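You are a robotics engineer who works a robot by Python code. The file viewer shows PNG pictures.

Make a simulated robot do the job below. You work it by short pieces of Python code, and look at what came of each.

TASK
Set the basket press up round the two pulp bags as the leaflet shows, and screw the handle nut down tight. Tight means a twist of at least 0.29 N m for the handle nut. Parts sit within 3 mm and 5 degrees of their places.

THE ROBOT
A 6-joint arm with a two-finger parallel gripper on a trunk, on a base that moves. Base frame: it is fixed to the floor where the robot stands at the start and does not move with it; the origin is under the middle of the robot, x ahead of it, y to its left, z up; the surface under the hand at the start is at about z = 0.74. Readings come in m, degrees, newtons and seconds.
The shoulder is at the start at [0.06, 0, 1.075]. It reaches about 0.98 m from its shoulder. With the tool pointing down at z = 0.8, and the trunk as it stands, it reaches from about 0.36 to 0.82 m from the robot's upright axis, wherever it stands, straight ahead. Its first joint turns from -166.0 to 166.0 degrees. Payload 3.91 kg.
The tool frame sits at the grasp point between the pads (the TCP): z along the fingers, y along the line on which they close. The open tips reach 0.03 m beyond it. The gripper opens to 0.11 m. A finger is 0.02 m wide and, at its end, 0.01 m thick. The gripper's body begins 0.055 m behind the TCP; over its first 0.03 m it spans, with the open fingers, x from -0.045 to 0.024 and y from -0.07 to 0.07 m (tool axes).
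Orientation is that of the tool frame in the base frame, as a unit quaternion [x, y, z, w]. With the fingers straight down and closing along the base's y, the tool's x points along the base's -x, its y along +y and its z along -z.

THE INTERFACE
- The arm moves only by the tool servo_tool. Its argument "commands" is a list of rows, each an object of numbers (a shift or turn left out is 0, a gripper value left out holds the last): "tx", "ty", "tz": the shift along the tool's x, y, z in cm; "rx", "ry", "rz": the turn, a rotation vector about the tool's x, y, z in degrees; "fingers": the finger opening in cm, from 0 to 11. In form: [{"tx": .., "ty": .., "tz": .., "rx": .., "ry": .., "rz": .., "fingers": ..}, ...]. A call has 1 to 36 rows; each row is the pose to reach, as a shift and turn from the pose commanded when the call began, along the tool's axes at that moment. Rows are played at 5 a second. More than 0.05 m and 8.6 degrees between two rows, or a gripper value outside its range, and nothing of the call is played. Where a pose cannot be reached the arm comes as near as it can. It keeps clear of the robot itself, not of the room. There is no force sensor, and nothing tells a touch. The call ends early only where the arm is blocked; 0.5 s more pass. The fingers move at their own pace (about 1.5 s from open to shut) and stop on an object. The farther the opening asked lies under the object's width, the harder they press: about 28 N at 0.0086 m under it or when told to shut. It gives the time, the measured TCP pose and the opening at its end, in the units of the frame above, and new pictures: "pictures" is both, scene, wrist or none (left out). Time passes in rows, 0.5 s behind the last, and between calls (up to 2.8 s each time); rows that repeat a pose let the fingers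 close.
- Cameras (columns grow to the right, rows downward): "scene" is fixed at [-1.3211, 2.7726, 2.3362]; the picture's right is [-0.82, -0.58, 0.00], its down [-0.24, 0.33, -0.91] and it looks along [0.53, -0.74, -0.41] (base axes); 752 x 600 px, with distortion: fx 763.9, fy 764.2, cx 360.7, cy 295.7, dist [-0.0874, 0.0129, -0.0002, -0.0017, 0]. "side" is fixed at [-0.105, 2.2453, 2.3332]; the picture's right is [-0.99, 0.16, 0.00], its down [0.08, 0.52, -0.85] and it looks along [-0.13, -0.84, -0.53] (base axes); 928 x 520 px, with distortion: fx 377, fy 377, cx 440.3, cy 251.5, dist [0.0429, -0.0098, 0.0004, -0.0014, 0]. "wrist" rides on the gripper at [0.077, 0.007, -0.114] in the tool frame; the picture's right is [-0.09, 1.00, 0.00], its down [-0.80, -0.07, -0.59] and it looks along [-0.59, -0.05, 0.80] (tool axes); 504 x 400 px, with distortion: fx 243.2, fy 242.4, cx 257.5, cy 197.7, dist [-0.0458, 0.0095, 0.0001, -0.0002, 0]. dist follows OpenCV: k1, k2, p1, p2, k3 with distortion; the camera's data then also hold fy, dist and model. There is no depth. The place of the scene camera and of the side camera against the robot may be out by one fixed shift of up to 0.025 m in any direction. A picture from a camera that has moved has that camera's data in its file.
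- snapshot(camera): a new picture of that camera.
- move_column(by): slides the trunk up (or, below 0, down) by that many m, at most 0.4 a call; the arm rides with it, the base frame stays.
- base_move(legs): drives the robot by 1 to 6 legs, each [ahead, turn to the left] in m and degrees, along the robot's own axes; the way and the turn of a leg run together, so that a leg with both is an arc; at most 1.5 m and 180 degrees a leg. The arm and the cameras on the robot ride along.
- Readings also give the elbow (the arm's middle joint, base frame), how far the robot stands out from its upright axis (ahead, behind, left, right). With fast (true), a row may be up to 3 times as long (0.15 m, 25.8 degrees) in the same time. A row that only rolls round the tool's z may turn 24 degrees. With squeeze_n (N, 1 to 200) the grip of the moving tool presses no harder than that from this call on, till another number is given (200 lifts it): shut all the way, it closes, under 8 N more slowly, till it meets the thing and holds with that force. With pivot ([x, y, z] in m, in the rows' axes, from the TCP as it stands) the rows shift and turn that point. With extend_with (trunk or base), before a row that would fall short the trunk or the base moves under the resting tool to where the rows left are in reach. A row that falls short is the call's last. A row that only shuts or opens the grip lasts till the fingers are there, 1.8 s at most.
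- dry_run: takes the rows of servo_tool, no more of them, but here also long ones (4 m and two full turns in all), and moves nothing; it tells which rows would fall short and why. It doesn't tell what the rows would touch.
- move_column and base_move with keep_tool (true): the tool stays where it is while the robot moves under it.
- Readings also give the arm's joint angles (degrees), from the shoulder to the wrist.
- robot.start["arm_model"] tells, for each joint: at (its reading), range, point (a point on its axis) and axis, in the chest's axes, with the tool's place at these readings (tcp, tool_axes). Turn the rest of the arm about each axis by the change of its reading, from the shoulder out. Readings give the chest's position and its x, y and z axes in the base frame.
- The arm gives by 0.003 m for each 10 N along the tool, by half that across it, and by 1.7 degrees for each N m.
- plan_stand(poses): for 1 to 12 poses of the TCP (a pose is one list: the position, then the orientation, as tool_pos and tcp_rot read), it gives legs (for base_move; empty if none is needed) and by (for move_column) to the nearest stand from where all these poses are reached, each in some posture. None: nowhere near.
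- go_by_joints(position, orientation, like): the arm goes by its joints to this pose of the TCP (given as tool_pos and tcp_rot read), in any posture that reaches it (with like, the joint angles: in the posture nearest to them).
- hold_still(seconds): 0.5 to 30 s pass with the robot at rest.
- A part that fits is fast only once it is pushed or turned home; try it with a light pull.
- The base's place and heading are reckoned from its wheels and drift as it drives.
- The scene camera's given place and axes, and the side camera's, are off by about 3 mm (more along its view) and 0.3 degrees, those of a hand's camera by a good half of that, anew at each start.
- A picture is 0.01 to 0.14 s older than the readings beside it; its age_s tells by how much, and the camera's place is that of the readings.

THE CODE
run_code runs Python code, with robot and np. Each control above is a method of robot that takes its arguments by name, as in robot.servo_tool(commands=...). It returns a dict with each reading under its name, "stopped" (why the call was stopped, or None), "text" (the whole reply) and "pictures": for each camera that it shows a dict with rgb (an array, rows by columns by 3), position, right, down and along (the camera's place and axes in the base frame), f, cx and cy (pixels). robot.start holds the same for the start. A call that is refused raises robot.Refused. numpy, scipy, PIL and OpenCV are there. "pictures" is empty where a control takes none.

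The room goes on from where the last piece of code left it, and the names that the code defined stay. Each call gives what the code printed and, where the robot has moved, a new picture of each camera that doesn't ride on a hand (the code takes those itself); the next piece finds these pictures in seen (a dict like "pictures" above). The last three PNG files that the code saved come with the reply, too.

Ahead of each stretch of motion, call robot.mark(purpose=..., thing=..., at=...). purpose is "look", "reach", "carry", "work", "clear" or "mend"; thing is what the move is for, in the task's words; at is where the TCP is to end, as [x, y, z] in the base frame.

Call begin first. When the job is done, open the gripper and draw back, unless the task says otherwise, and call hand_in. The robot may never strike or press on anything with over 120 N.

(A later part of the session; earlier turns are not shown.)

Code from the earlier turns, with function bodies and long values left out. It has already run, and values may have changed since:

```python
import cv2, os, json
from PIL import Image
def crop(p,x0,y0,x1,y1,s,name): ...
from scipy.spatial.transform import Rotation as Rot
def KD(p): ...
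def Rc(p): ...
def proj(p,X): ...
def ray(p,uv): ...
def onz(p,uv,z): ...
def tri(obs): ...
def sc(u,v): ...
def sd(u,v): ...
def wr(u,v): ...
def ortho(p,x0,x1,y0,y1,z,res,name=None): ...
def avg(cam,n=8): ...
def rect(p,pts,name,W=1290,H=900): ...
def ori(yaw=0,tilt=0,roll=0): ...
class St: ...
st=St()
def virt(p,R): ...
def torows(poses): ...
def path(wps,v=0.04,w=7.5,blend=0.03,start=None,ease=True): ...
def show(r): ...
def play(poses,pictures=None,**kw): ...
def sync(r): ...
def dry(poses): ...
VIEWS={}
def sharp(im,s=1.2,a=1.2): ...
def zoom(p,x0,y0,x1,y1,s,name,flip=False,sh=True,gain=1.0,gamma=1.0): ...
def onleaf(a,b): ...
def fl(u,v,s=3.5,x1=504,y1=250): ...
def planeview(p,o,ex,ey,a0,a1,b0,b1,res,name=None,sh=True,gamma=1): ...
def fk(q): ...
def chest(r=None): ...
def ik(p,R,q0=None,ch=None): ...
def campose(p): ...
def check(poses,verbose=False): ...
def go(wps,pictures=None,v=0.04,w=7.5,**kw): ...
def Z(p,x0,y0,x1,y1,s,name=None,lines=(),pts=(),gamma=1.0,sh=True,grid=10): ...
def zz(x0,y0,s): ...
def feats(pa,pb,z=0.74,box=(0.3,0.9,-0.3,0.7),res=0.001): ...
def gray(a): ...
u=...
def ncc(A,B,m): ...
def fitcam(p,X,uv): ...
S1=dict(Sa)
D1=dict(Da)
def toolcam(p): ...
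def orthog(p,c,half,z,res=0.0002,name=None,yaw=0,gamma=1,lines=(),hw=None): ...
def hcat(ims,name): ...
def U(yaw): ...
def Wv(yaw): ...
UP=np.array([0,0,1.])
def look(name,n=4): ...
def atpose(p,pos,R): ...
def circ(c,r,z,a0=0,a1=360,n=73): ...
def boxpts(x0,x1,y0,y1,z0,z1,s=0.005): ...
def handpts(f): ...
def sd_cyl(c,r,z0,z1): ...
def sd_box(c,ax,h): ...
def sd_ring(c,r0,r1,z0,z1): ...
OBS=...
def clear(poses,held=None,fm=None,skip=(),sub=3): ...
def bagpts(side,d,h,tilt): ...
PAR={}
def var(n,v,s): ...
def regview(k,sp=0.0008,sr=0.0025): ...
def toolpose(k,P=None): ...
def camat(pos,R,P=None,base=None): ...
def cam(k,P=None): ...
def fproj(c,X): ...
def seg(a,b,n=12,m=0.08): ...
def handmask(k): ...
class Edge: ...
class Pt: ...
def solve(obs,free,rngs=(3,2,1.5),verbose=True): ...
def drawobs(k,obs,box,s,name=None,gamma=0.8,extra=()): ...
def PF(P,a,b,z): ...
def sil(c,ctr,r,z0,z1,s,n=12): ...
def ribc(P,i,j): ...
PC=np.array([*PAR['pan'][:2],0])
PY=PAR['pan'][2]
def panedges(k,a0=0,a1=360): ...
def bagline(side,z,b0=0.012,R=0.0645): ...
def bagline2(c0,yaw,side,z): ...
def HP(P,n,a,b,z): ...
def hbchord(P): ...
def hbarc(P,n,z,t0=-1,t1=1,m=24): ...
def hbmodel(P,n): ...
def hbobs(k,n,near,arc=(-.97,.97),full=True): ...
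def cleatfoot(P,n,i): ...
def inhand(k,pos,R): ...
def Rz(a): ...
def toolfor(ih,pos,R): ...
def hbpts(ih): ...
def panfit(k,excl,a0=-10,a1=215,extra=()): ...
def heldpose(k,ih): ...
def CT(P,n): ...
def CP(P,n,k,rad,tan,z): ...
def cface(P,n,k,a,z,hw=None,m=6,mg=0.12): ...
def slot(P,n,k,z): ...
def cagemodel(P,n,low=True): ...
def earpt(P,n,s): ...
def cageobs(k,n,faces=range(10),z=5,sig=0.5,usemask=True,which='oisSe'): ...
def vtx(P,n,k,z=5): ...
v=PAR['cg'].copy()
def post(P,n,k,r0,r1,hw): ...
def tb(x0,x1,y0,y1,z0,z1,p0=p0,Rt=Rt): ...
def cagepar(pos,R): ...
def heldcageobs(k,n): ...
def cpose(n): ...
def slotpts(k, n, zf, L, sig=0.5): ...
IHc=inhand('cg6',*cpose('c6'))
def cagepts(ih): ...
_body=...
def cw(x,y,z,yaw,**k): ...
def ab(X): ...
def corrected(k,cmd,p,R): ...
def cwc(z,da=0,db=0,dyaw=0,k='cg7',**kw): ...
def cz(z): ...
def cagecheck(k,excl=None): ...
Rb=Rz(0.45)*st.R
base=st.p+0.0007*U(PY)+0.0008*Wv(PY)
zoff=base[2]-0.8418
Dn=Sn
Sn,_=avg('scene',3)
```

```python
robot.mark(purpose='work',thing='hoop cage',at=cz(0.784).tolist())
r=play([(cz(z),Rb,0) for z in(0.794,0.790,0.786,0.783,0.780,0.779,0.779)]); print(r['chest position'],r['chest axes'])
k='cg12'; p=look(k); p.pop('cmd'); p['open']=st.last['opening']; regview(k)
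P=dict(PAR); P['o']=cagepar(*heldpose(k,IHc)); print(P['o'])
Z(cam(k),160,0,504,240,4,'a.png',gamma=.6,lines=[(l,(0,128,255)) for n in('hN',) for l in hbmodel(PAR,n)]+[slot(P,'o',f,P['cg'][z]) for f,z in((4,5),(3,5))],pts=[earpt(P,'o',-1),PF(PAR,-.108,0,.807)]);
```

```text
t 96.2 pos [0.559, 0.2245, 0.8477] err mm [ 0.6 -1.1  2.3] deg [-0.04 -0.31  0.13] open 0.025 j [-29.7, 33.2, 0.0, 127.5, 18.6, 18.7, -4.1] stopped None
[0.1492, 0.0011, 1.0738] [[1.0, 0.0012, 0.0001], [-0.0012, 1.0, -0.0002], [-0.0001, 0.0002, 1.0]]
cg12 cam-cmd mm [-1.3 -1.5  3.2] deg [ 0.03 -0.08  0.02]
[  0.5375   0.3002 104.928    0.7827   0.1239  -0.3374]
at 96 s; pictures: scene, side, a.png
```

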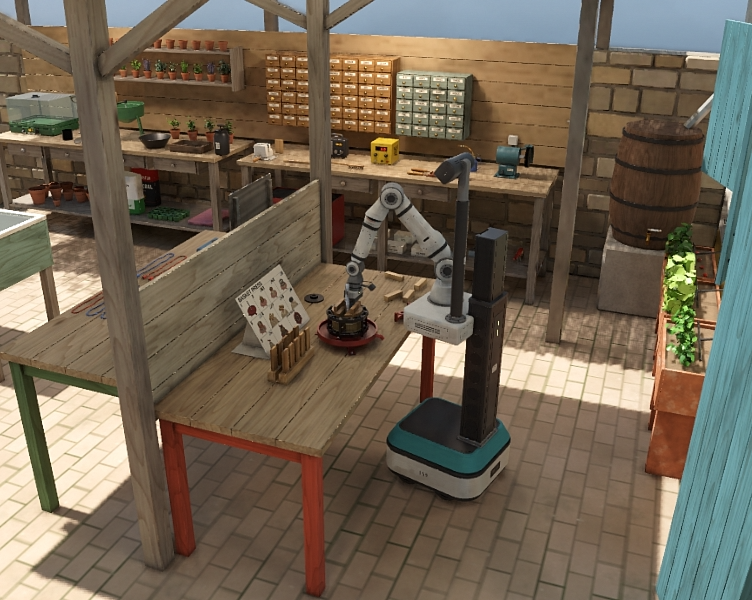

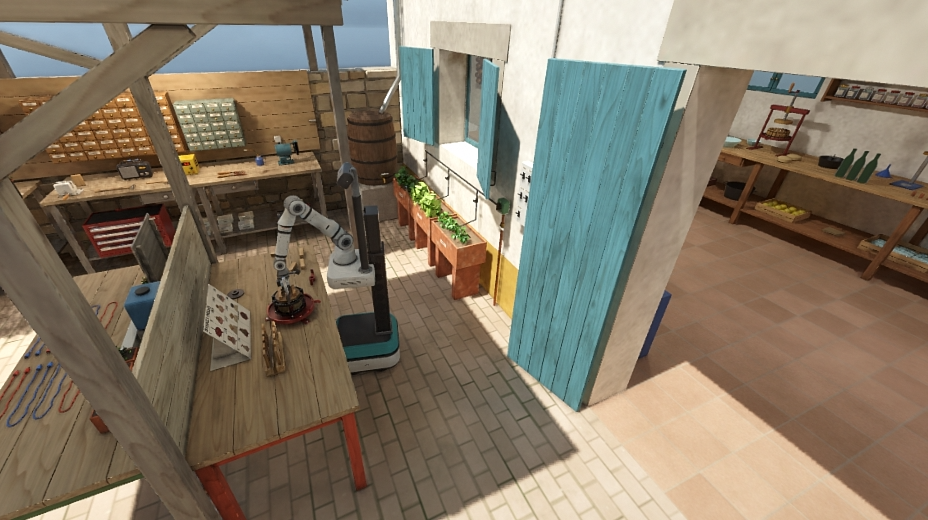

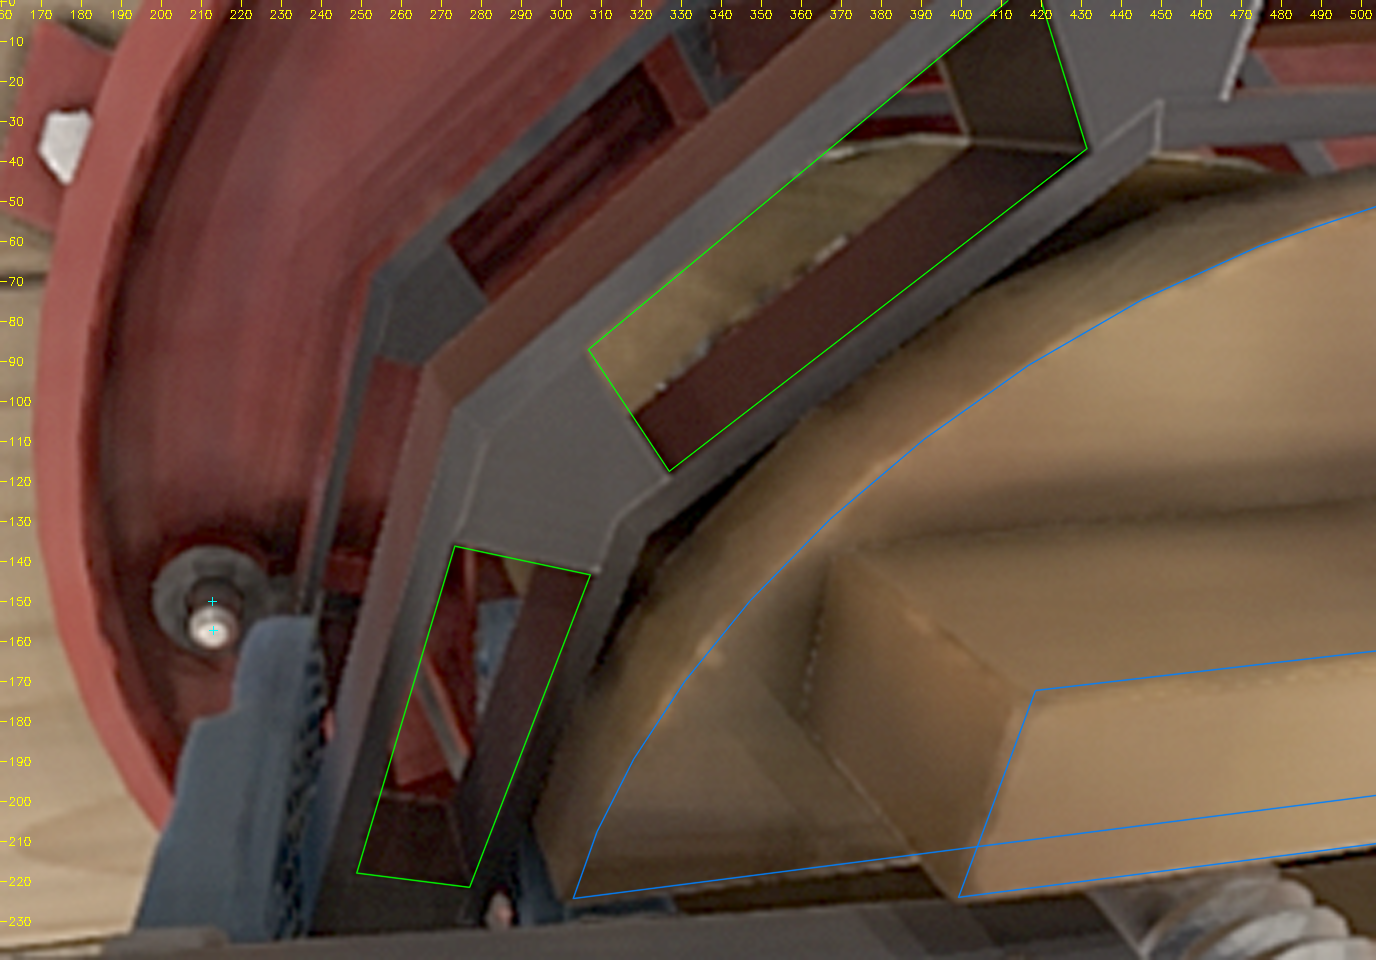

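```python
import inspect
print(st.p, st.f)
print(st.R.as_matrix().round(3))
print({k:(v if not hasattr(v,'shape') else v.round(4)) for k,v in st.last.items() if k not in ('pictures','text')})
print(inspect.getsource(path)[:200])
s=robot.snapshot(camera='scene')['pictures']['scene']; d=robot.snapshot(camera='side')['pictures']['side']
Image.fromarray(s['rgb']).save('a.png')
Image.fromarray(cv2.resize(VIEWS['cg12']['rgb'],None,fx=2.5,fy=2.5,interpolation=cv2.INTER_CUBIC)).save('b.png')
Image.fromarray(cv2.resize(VIEWS['cg7']['rgb'],None,fx=2.5,fy=2.5,interpolation=cv2.INTER_CUBIC)).save('c.png')
```

```text
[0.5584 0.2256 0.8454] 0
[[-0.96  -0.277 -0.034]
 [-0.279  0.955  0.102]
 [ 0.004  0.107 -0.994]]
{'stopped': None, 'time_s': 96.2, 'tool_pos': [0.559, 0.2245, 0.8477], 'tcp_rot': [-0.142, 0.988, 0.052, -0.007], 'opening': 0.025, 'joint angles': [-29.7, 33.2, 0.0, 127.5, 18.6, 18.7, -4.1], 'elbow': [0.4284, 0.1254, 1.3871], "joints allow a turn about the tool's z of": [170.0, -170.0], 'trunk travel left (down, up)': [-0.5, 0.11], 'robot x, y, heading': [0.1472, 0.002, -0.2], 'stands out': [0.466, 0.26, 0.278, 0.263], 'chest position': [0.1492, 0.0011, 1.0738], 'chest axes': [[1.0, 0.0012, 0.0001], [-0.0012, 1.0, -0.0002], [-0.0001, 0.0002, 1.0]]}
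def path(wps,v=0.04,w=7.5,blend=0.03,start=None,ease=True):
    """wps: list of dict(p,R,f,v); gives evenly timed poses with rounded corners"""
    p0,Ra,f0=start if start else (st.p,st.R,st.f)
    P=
at 96 s; pictures: a.png, b.png, c.png
```

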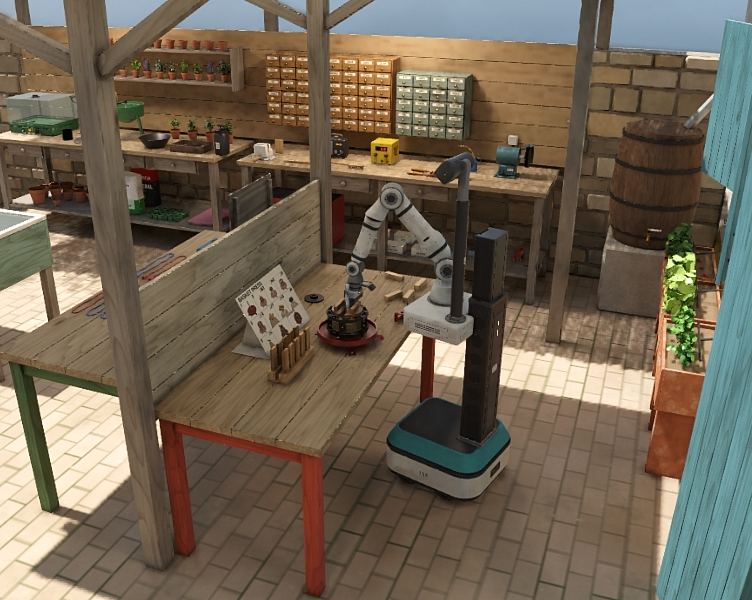

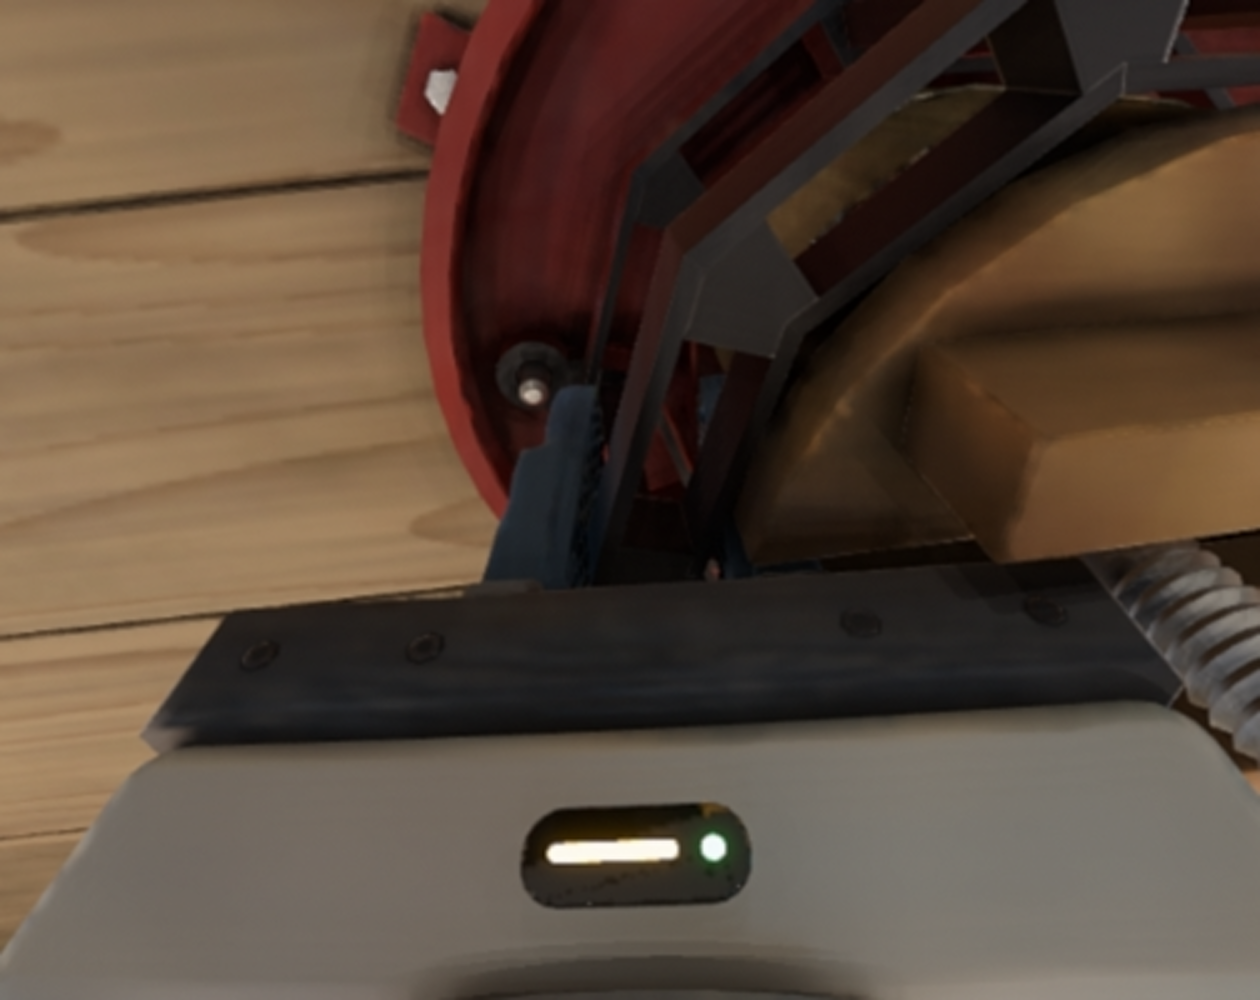

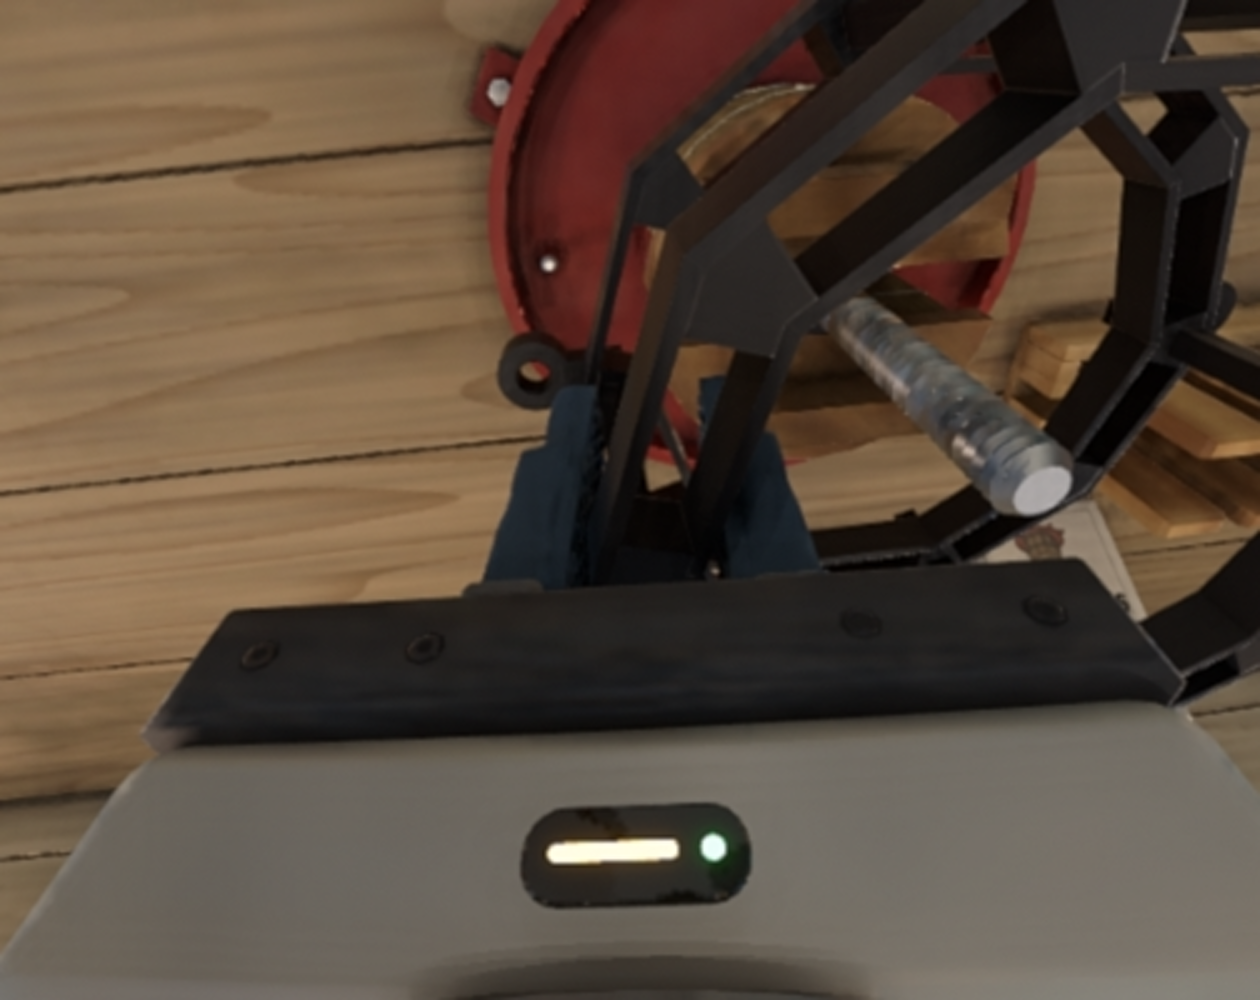

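```python
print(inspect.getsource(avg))
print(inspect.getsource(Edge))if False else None
Sn=avg('scene'); Dn=avg('side')
print(Sn.keys())
for nm,c,c0 in (('s',Sn,S1),('d',Dn,D1)):
    c['position']=c0['position']
    for k in ('right','down','along'): c[k]=c0[k]
print(proj(Sn,[0.56,0.62,0.82]),proj(Dn,[0.56,0.62,0.82]))
Z(Sn,255,315,325,395,12,'a.png')
u,v=proj(Dn,[0.56,0.62,0.82])[0].astype(int)
Z(Dn,u-35,v-40,u+35,v+40,12,'b.png')
Image.fromarray(hcat([cv2.resize(VIEWS[k]['rgb'][:260],None,fx=1.9,fy=1.9,interpolation=cv2.INTER_CUBIC) for k in ('pan0','bagA4')])).save('c.png')
```

```text
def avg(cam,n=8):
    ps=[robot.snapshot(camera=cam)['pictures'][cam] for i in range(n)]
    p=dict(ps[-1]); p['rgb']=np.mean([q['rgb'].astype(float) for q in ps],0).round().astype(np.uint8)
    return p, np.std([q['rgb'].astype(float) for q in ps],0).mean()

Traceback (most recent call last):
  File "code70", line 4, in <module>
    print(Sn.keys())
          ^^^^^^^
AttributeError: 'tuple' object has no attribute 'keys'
at 96 s; pictures: none, as the robot has not moved
```

```python
Sn=Sn[0]; Dn=Dn[0]
for nm,c,c0 in (('s',Sn,S1),('d',Dn,D1)):
    c['position']=c0['position']
    for k in ('right','down','along'): c[k]=c0[k]
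print(proj(Sn,[0.56,0.62,0.82]),proj(Dn,[0.56,0.62,0.82]))
Z(Sn,255,315,325,395,12,'a.png')
u,v=proj(Dn,[0.56,0.62,0.82])[0].astype(int)
Z(Dn,u-35,v-40,u+35,v+40,12,'b.png')
Image.fromarray(hcat([cv2.resize(VIEWS[k]['rgb'][:260],None,fx=1.9,fy=1.9,interpolation=cv2.INTER_CUBIC) for k in ('pan0','bagA4')])).save('c.png')
```

```text
[[296.7785 350.1962]] [[274.7261 339.7771]]
Traceback (most recent call last):
  File "code71", line 9, in <module>
    Image.fromarray(hcat([cv2.resize(VIEWS[k]['rgb'][:260],None,fx=1.9,fy=1.9,interpolation=cv2.INTER_CUBIC) for k in ('pan0','bagA4')])).save('c.png')
                    ~~~~^^^^^^^^^^^^^^^^^^^^^^^^^^^^^^^^^^^^^^^^^^^^^^^^^^^^^^^^^^^^^^^^^^^^^^^^^^^^^^^^^^^^^^^^^^^^^^^^^^^^^^^^^^^^^^^^
TypeError: hcat() missing 1 required positional argument: 'name'
at 96 s; pictures: a.png, b.png
```

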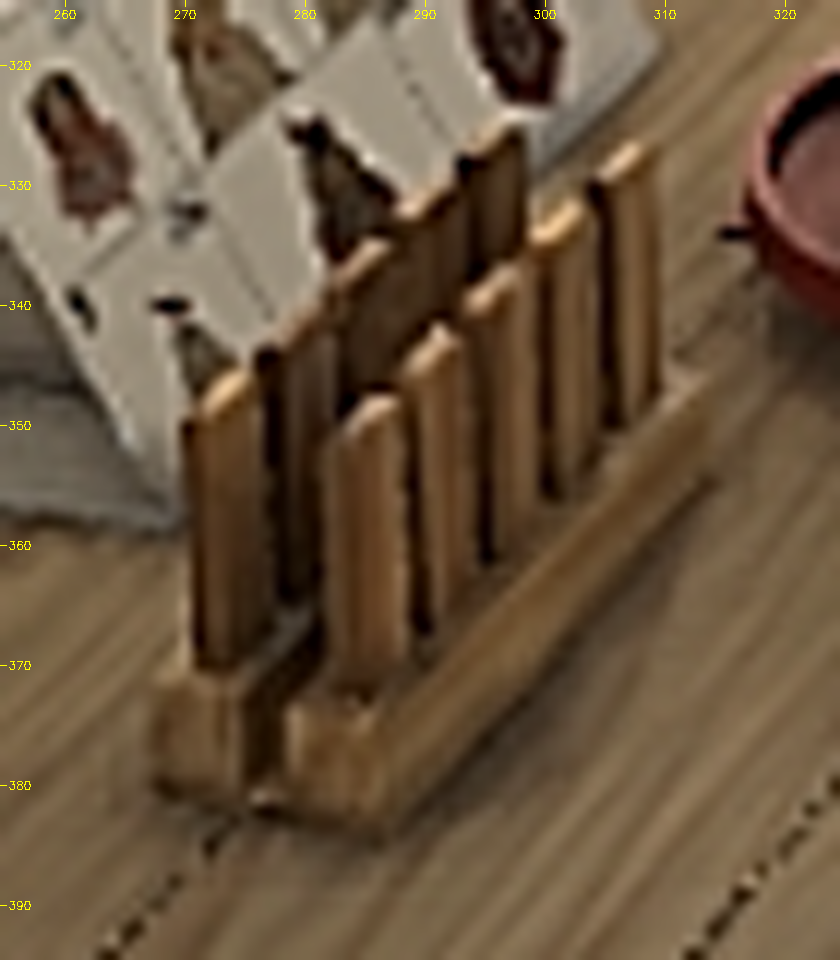

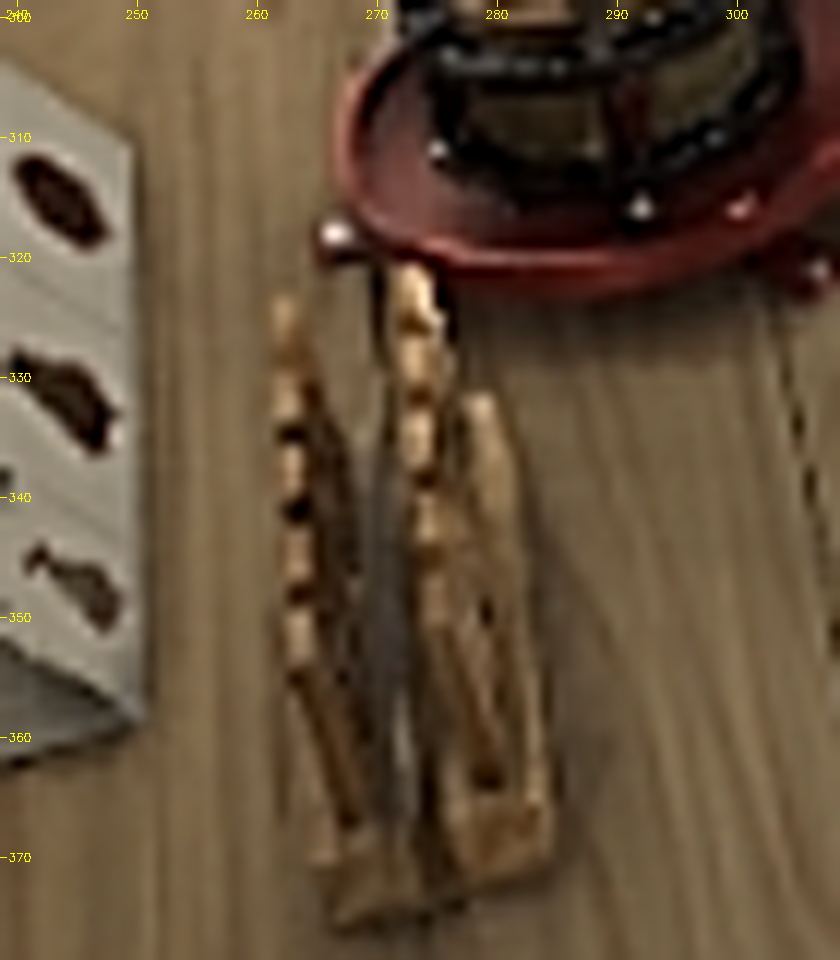

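```python
sc={'N1':(306.7,327.9),'N2':(301.2,333.2),'N3':(295.7,338.5),'N4':(290.7,343.7),'N5':(285.5,348.8),'F1':(296.2,325.8),'F2':(289.8,331.5),'F3':(284.6,336.5),'F4':(279.3,341.8),'F5':(273.3,347.3)}
sd={'N1':(273,322.5),'N2':(273.4,328.5),'N3':(273.6,335),'N4':(274.2,341.3),'N5':(274.7,348),'F1':(262.5,326),'F2':(262.7,331.7),'F3':(263.2,338),'F4':(263.4,344.8),'F5':(263.5,351.5)}
ST0={}
for k in sc:
    r=tri([(Sn,sc[k]),(Dn,sd[k])]); X=r[0] if isinstance(r,tuple) else r
    ST0[k]=X; print(k,X.round(4),'u,w',round(X@U(14.5),4),round(X@U(104.5),4), r[1] if isinstance(r,tuple) else '')
```

```text
at 96 s; pictures: none, as the robot has not moved
```

```python
for k,X in ST0.items(): print(k,X.round(4),'u,w',round(X@U(14.5),4),round(X@U(104.5),4))
print({k:v.round(4) for k,v in PAR.items() if not k.startswith('v_')})
print(PC@U(14.5),PC@U(104.5))
print(_body.min(0),_body.max(0))
```

```text
N1 [0.569  0.5451 0.8861] u,w 0.6873 0.3853
N2 [0.5563 0.5964 0.8865] u,w 0.6879 0.4381
N3 [0.5447 0.6465 0.8859] u,w 0.6892 0.4896
N4 [0.5315 0.6946 0.8861] u,w 0.6884 0.5394
N5 [0.5181 0.7438 0.8874] u,w 0.6878 0.5904
F1 [0.6222 0.5535 0.8808] u,w 0.7409 0.3801
F2 [0.6098 0.6065 0.8821] u,w 0.7422 0.4345
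F3 [0.5948 0.6578 0.8842] u,w 0.7405 0.4879
F4 [0.5824 0.7066 0.8833] u,w 0.7407 0.5383
F5 [0.5705 0.7563 0.8837] u,w 0.7417 0.5893
{'mt': array([ 0.0003, -0.0018, -0.0003]), 'mr': array([ 0.001 , -0.0002, -0.0002]), 'pan': array([  0.5369,   0.3013, 104.6   ]), 'rim': array([0.1356, 0.1271, 0.8024, 0.7848]), 'rib': array([0.0598, 0.0098, 0.7942]), 'pin': array([0.1079, 0.8067]), 'rod': array([0.008 , 1.0184]), 'fing': array([0.0092, 0.0238, 0.0002]), 'hb': array([0.0685, 0.0114, 0.0128, 0.0385, 0.0082, 0.0479, 0.0372]), 'tz': array([0.743]), 'h2': array([ 0.6968, -0.2441, 14.5154,  0.743 ]), 'h2b': array([ 0.6977, -0.2444, 14.2275,  0.7432]), 'h1': array([ 0.8939, -0.2523, 17.8153,  0.7438]), 'hF': array([ 0.5378,  0.3027, 14.4912,  0.8817]), 'h1b': array([ 0.8935, -0.2518, 17.5835,  0.7427]), 'hN': array([  0.5378,   0.3018, 195.218 ,   0.8813]), 'cg': array([0.089 , 0.0854, 0.073 , 0.0707, 0.0182, 0.1032, 0.0305, 0.016 ]), 'ear': array([0.1078, 0.0105]), 'c0': array([  0.7013,   0.0012, 194.7195,   0.743 ,  -0.    ,   0.    ]), 'c3': array([  0.7182,   0.007 , 194.0493,   0.7656,   2.8083,  -9.9133]), 'c4': array([  0.7009,   0.0027, 193.924 ,   0.7431,   0.    ,  -0.    ]), 'c6': array([   0.6986,    0.004 , -167.3995,    0.7813,   -0.2214,    2.1507]), 'rodr': array([0.009])}
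0.5952468659602131 0.15729637767313057
[-0.045 -0.058 -0.24 ] [ 0.098  0.058 -0.055]
at 96 s; pictures: none, as the robot has not moved
```

```python
u_=U(14.5); w_=U(104.5)
OBS['cage']=sd_ring(PC,0.0703,0.0936,0.784,0.887)
OBS['staves']=sd_box(u_*0.7145+w_*0.488+UP*0.814,[u_,w_,UP],[0.035,0.122,0.071])
p_un=cz(0.7830); zt=st.R.apply([0,0,1])
pl1=[(p_un,st.R,0),(p_un,st.R,3.5)]
pA=p_un-zt*0.082
Rv=ori(104.5)
pB=PC*[1,1,0]+w_*(-0.05)+u_*0.01+UP*1.035
pV=PC*[1,1,0]+w_*0.035+u_*0.035+UP*1.075
pl2=path([dict(p=p_un-zt*0.03,v=0.02),dict(p=pA,v=0.03),dict(p=p_un-zt*0.15+UP*0.01,R=ori(35,0,3),f=3.2,w=8),dict(p=PC*[1,1,0]-w_*0.06+u_*0.02+UP*1.062,R=ori(68),f=2.8,w=8),dict(p=pV,R=Rv,f=2.4,w=8)],start=(p_un,st.R,3.5))
check(pl1+pl2); clear(pl1+pl2,skip=('cage','boards','bagA','bagB')); dry(pl1+pl2)
for p,R,f in pl2: print(ab(p),R.as_euler('zyx',degrees=True).round(0),round(f,1))
```

```text
rows 18 margin 19.6 max joint step 5.8 end [-44.  18.   0. 104.   0.  58. -60.]
clear: body/cleatF 3.2@2, body/cleatN 4.8@0, body/rod 18.0@0, fing/cleatF 19.5@2, fing/rod 20.8@14, fing/cleatN 21.8@3, fing/rim 28.7@1
every row is in reach
[-79.7  -1.7 858.9] [ 164.   -2. -174.] 3.5
[-81.7  -1.9 877.8] [ 164.   -2. -174.] 3.5
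[-84.7  -2.1 905.6] [ 164.   -2. -174.] 3.5
[-87.8  -2.3 934.4] [ 163.   -2. -174.] 3.5
[-90.7  -2.5 965.5] [ 155.   -2. -176.] 3.4
[-93.6  -2.6 996.6] [ 148.   -2. -177.] 3.2
[ -89.8   -5.2 1016.1] [ 140.   -2. -178.] 3.1
[ -81.8   -9.1 1028.5] [ 133.   -1. -179.] 3.1
[ -73.8  -13.1 1040.8] [ 125.   -1. -179.] 3.0
[ -65.8  -17.  1053.1] [ 117.   -0. -180.] 2.9
[ -54.5  -20.8 1062.8] [ 110.    0. -180.] 2.8
[ -34.6  -24.  1065.5] [ 102.    0. -180.] 2.7
[ -14.7  -27.1 1068.2] [  95.    0. -180.] 2.6
[   5.1  -30.3 1070.9] [  87.    0. -180.] 2.5
[  25.   -33.5 1073.6] [  79.    0. -180.] 2.4
[  34.9  -35.1 1075. ] [ 76.   0. 180.] 2.4
at 96 s; pictures: scene, side
```

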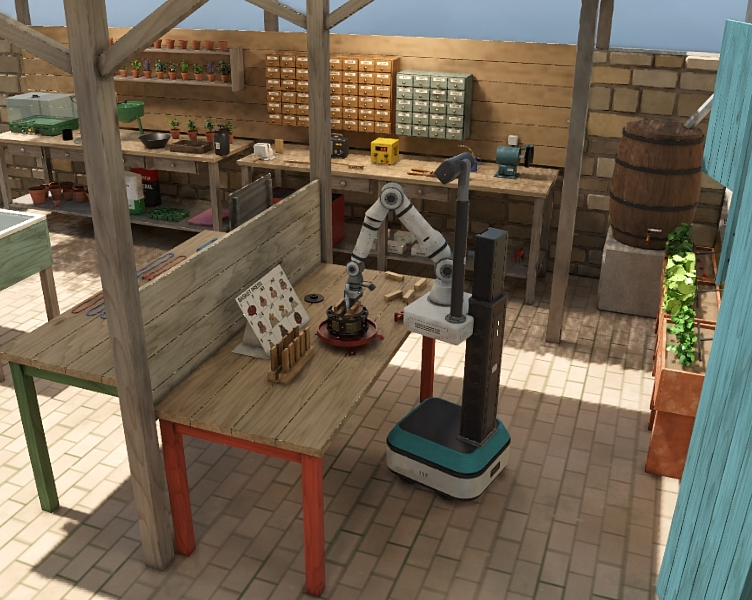

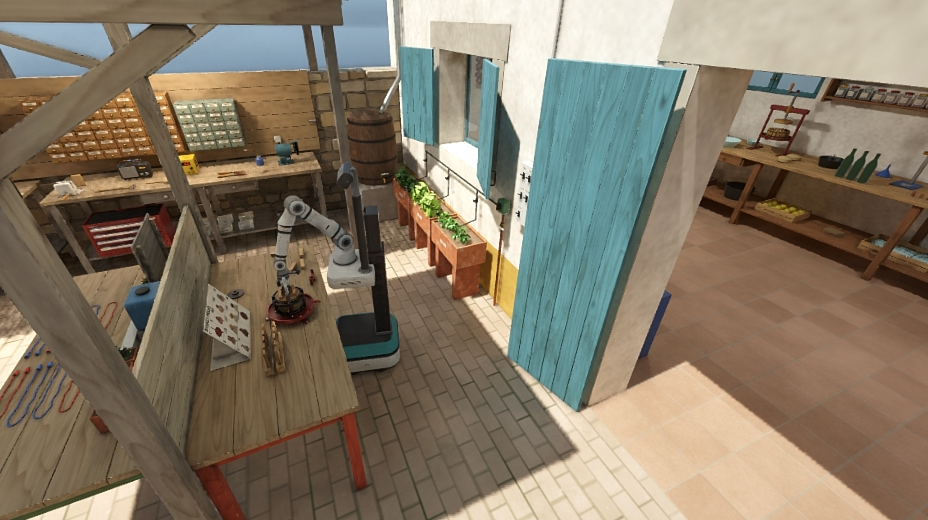

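```python
robot.mark(purpose='clear',thing='hoop cage',at=[float(x) for x in pA])
play(pl1+pl2[:4])
robot.mark(purpose='reach',thing='stave',at=[0.569,0.545,0.89])
play(pl2[4:])
p=look('sv0'); p['open']=st.last['opening']; regview('sv0')
Z(cam('sv0'),0,0,504,250,3.6,'a.png',gamma=0.8,grid=20)
```

```text
t 98.1 pos [0.5588, 0.2172, 0.9342] err mm [-2.4  0.2 -0.2] deg [-0.06 -0.07  0.09] open 0.0348 j [-28.9, 21.3, 0.0, 127.1, 11.4, 31.0, 2.1] stopped None
t 101.7 pos [0.56, 0.343, 1.0752] err mm [-2.  -1.   0.2] deg [-0.07 -0.09  0.04] open 0.0244 j [-44.3, 17.5, 0.0, 104.7, -0.3, 57.7, -60.0] stopped None
sv0 cam-cmd mm [-0.3 -0.5  0.2] deg [-0.27 -0.31  0.02]
at 102 s; pictures: scene, side, a.png
```

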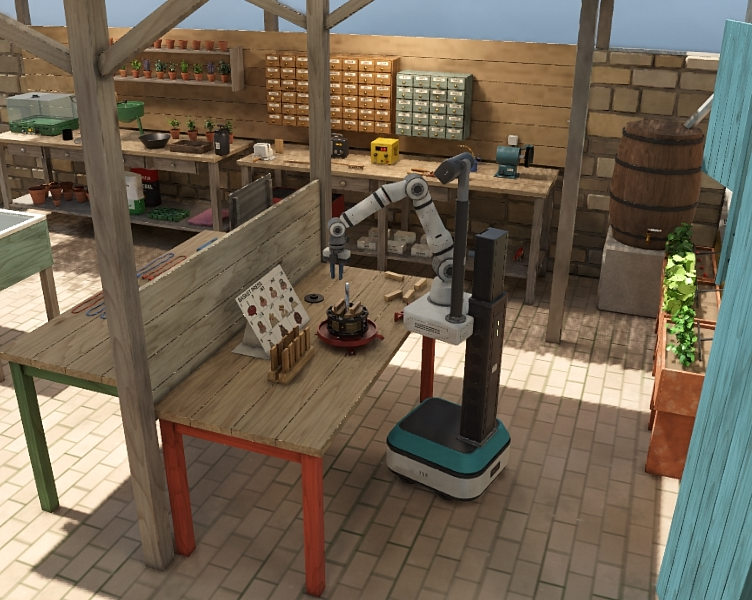

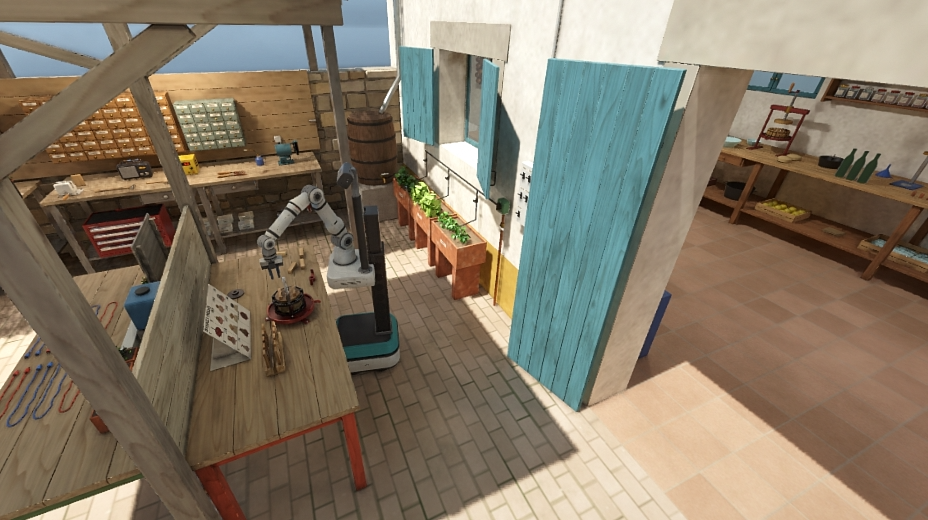

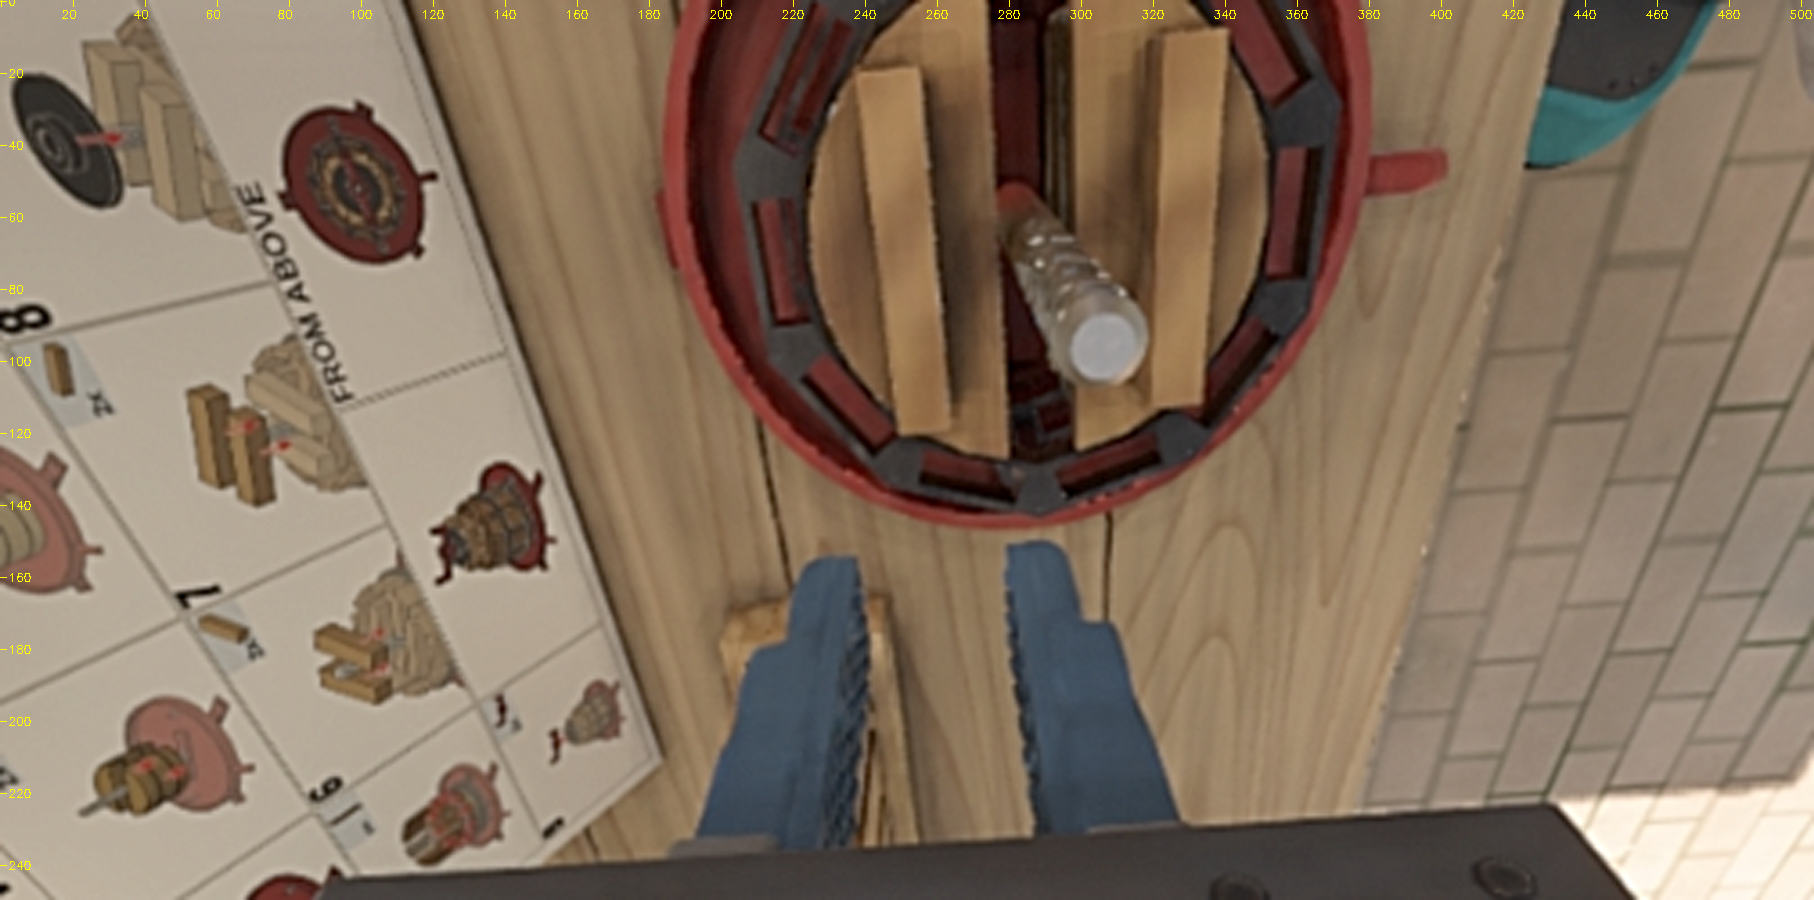

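```python
var('cF',[PC[0],PC[1],104.8,0.784,0,0],[0.002,0.002,1.5,0.0005,0.1,0.1])
c=cam('sv0')
L=cagemodel(PAR,'cF',low=False)+[circ(PC,0.1356,0.8024),circ(PC,0.006,1.0184)]+list(hbmodel(PAR,'hN'))+list(hbmodel(PAR,'hF'))
Z(c,180,0,400,155,8,'a.png',lines=L,gamma=0.7,grid=20)
Z(c,180,0,400,155,8,'b.png',gamma=0.7,grid=10)
```

```text
at 102 s; pictures: a.png, b.png
```

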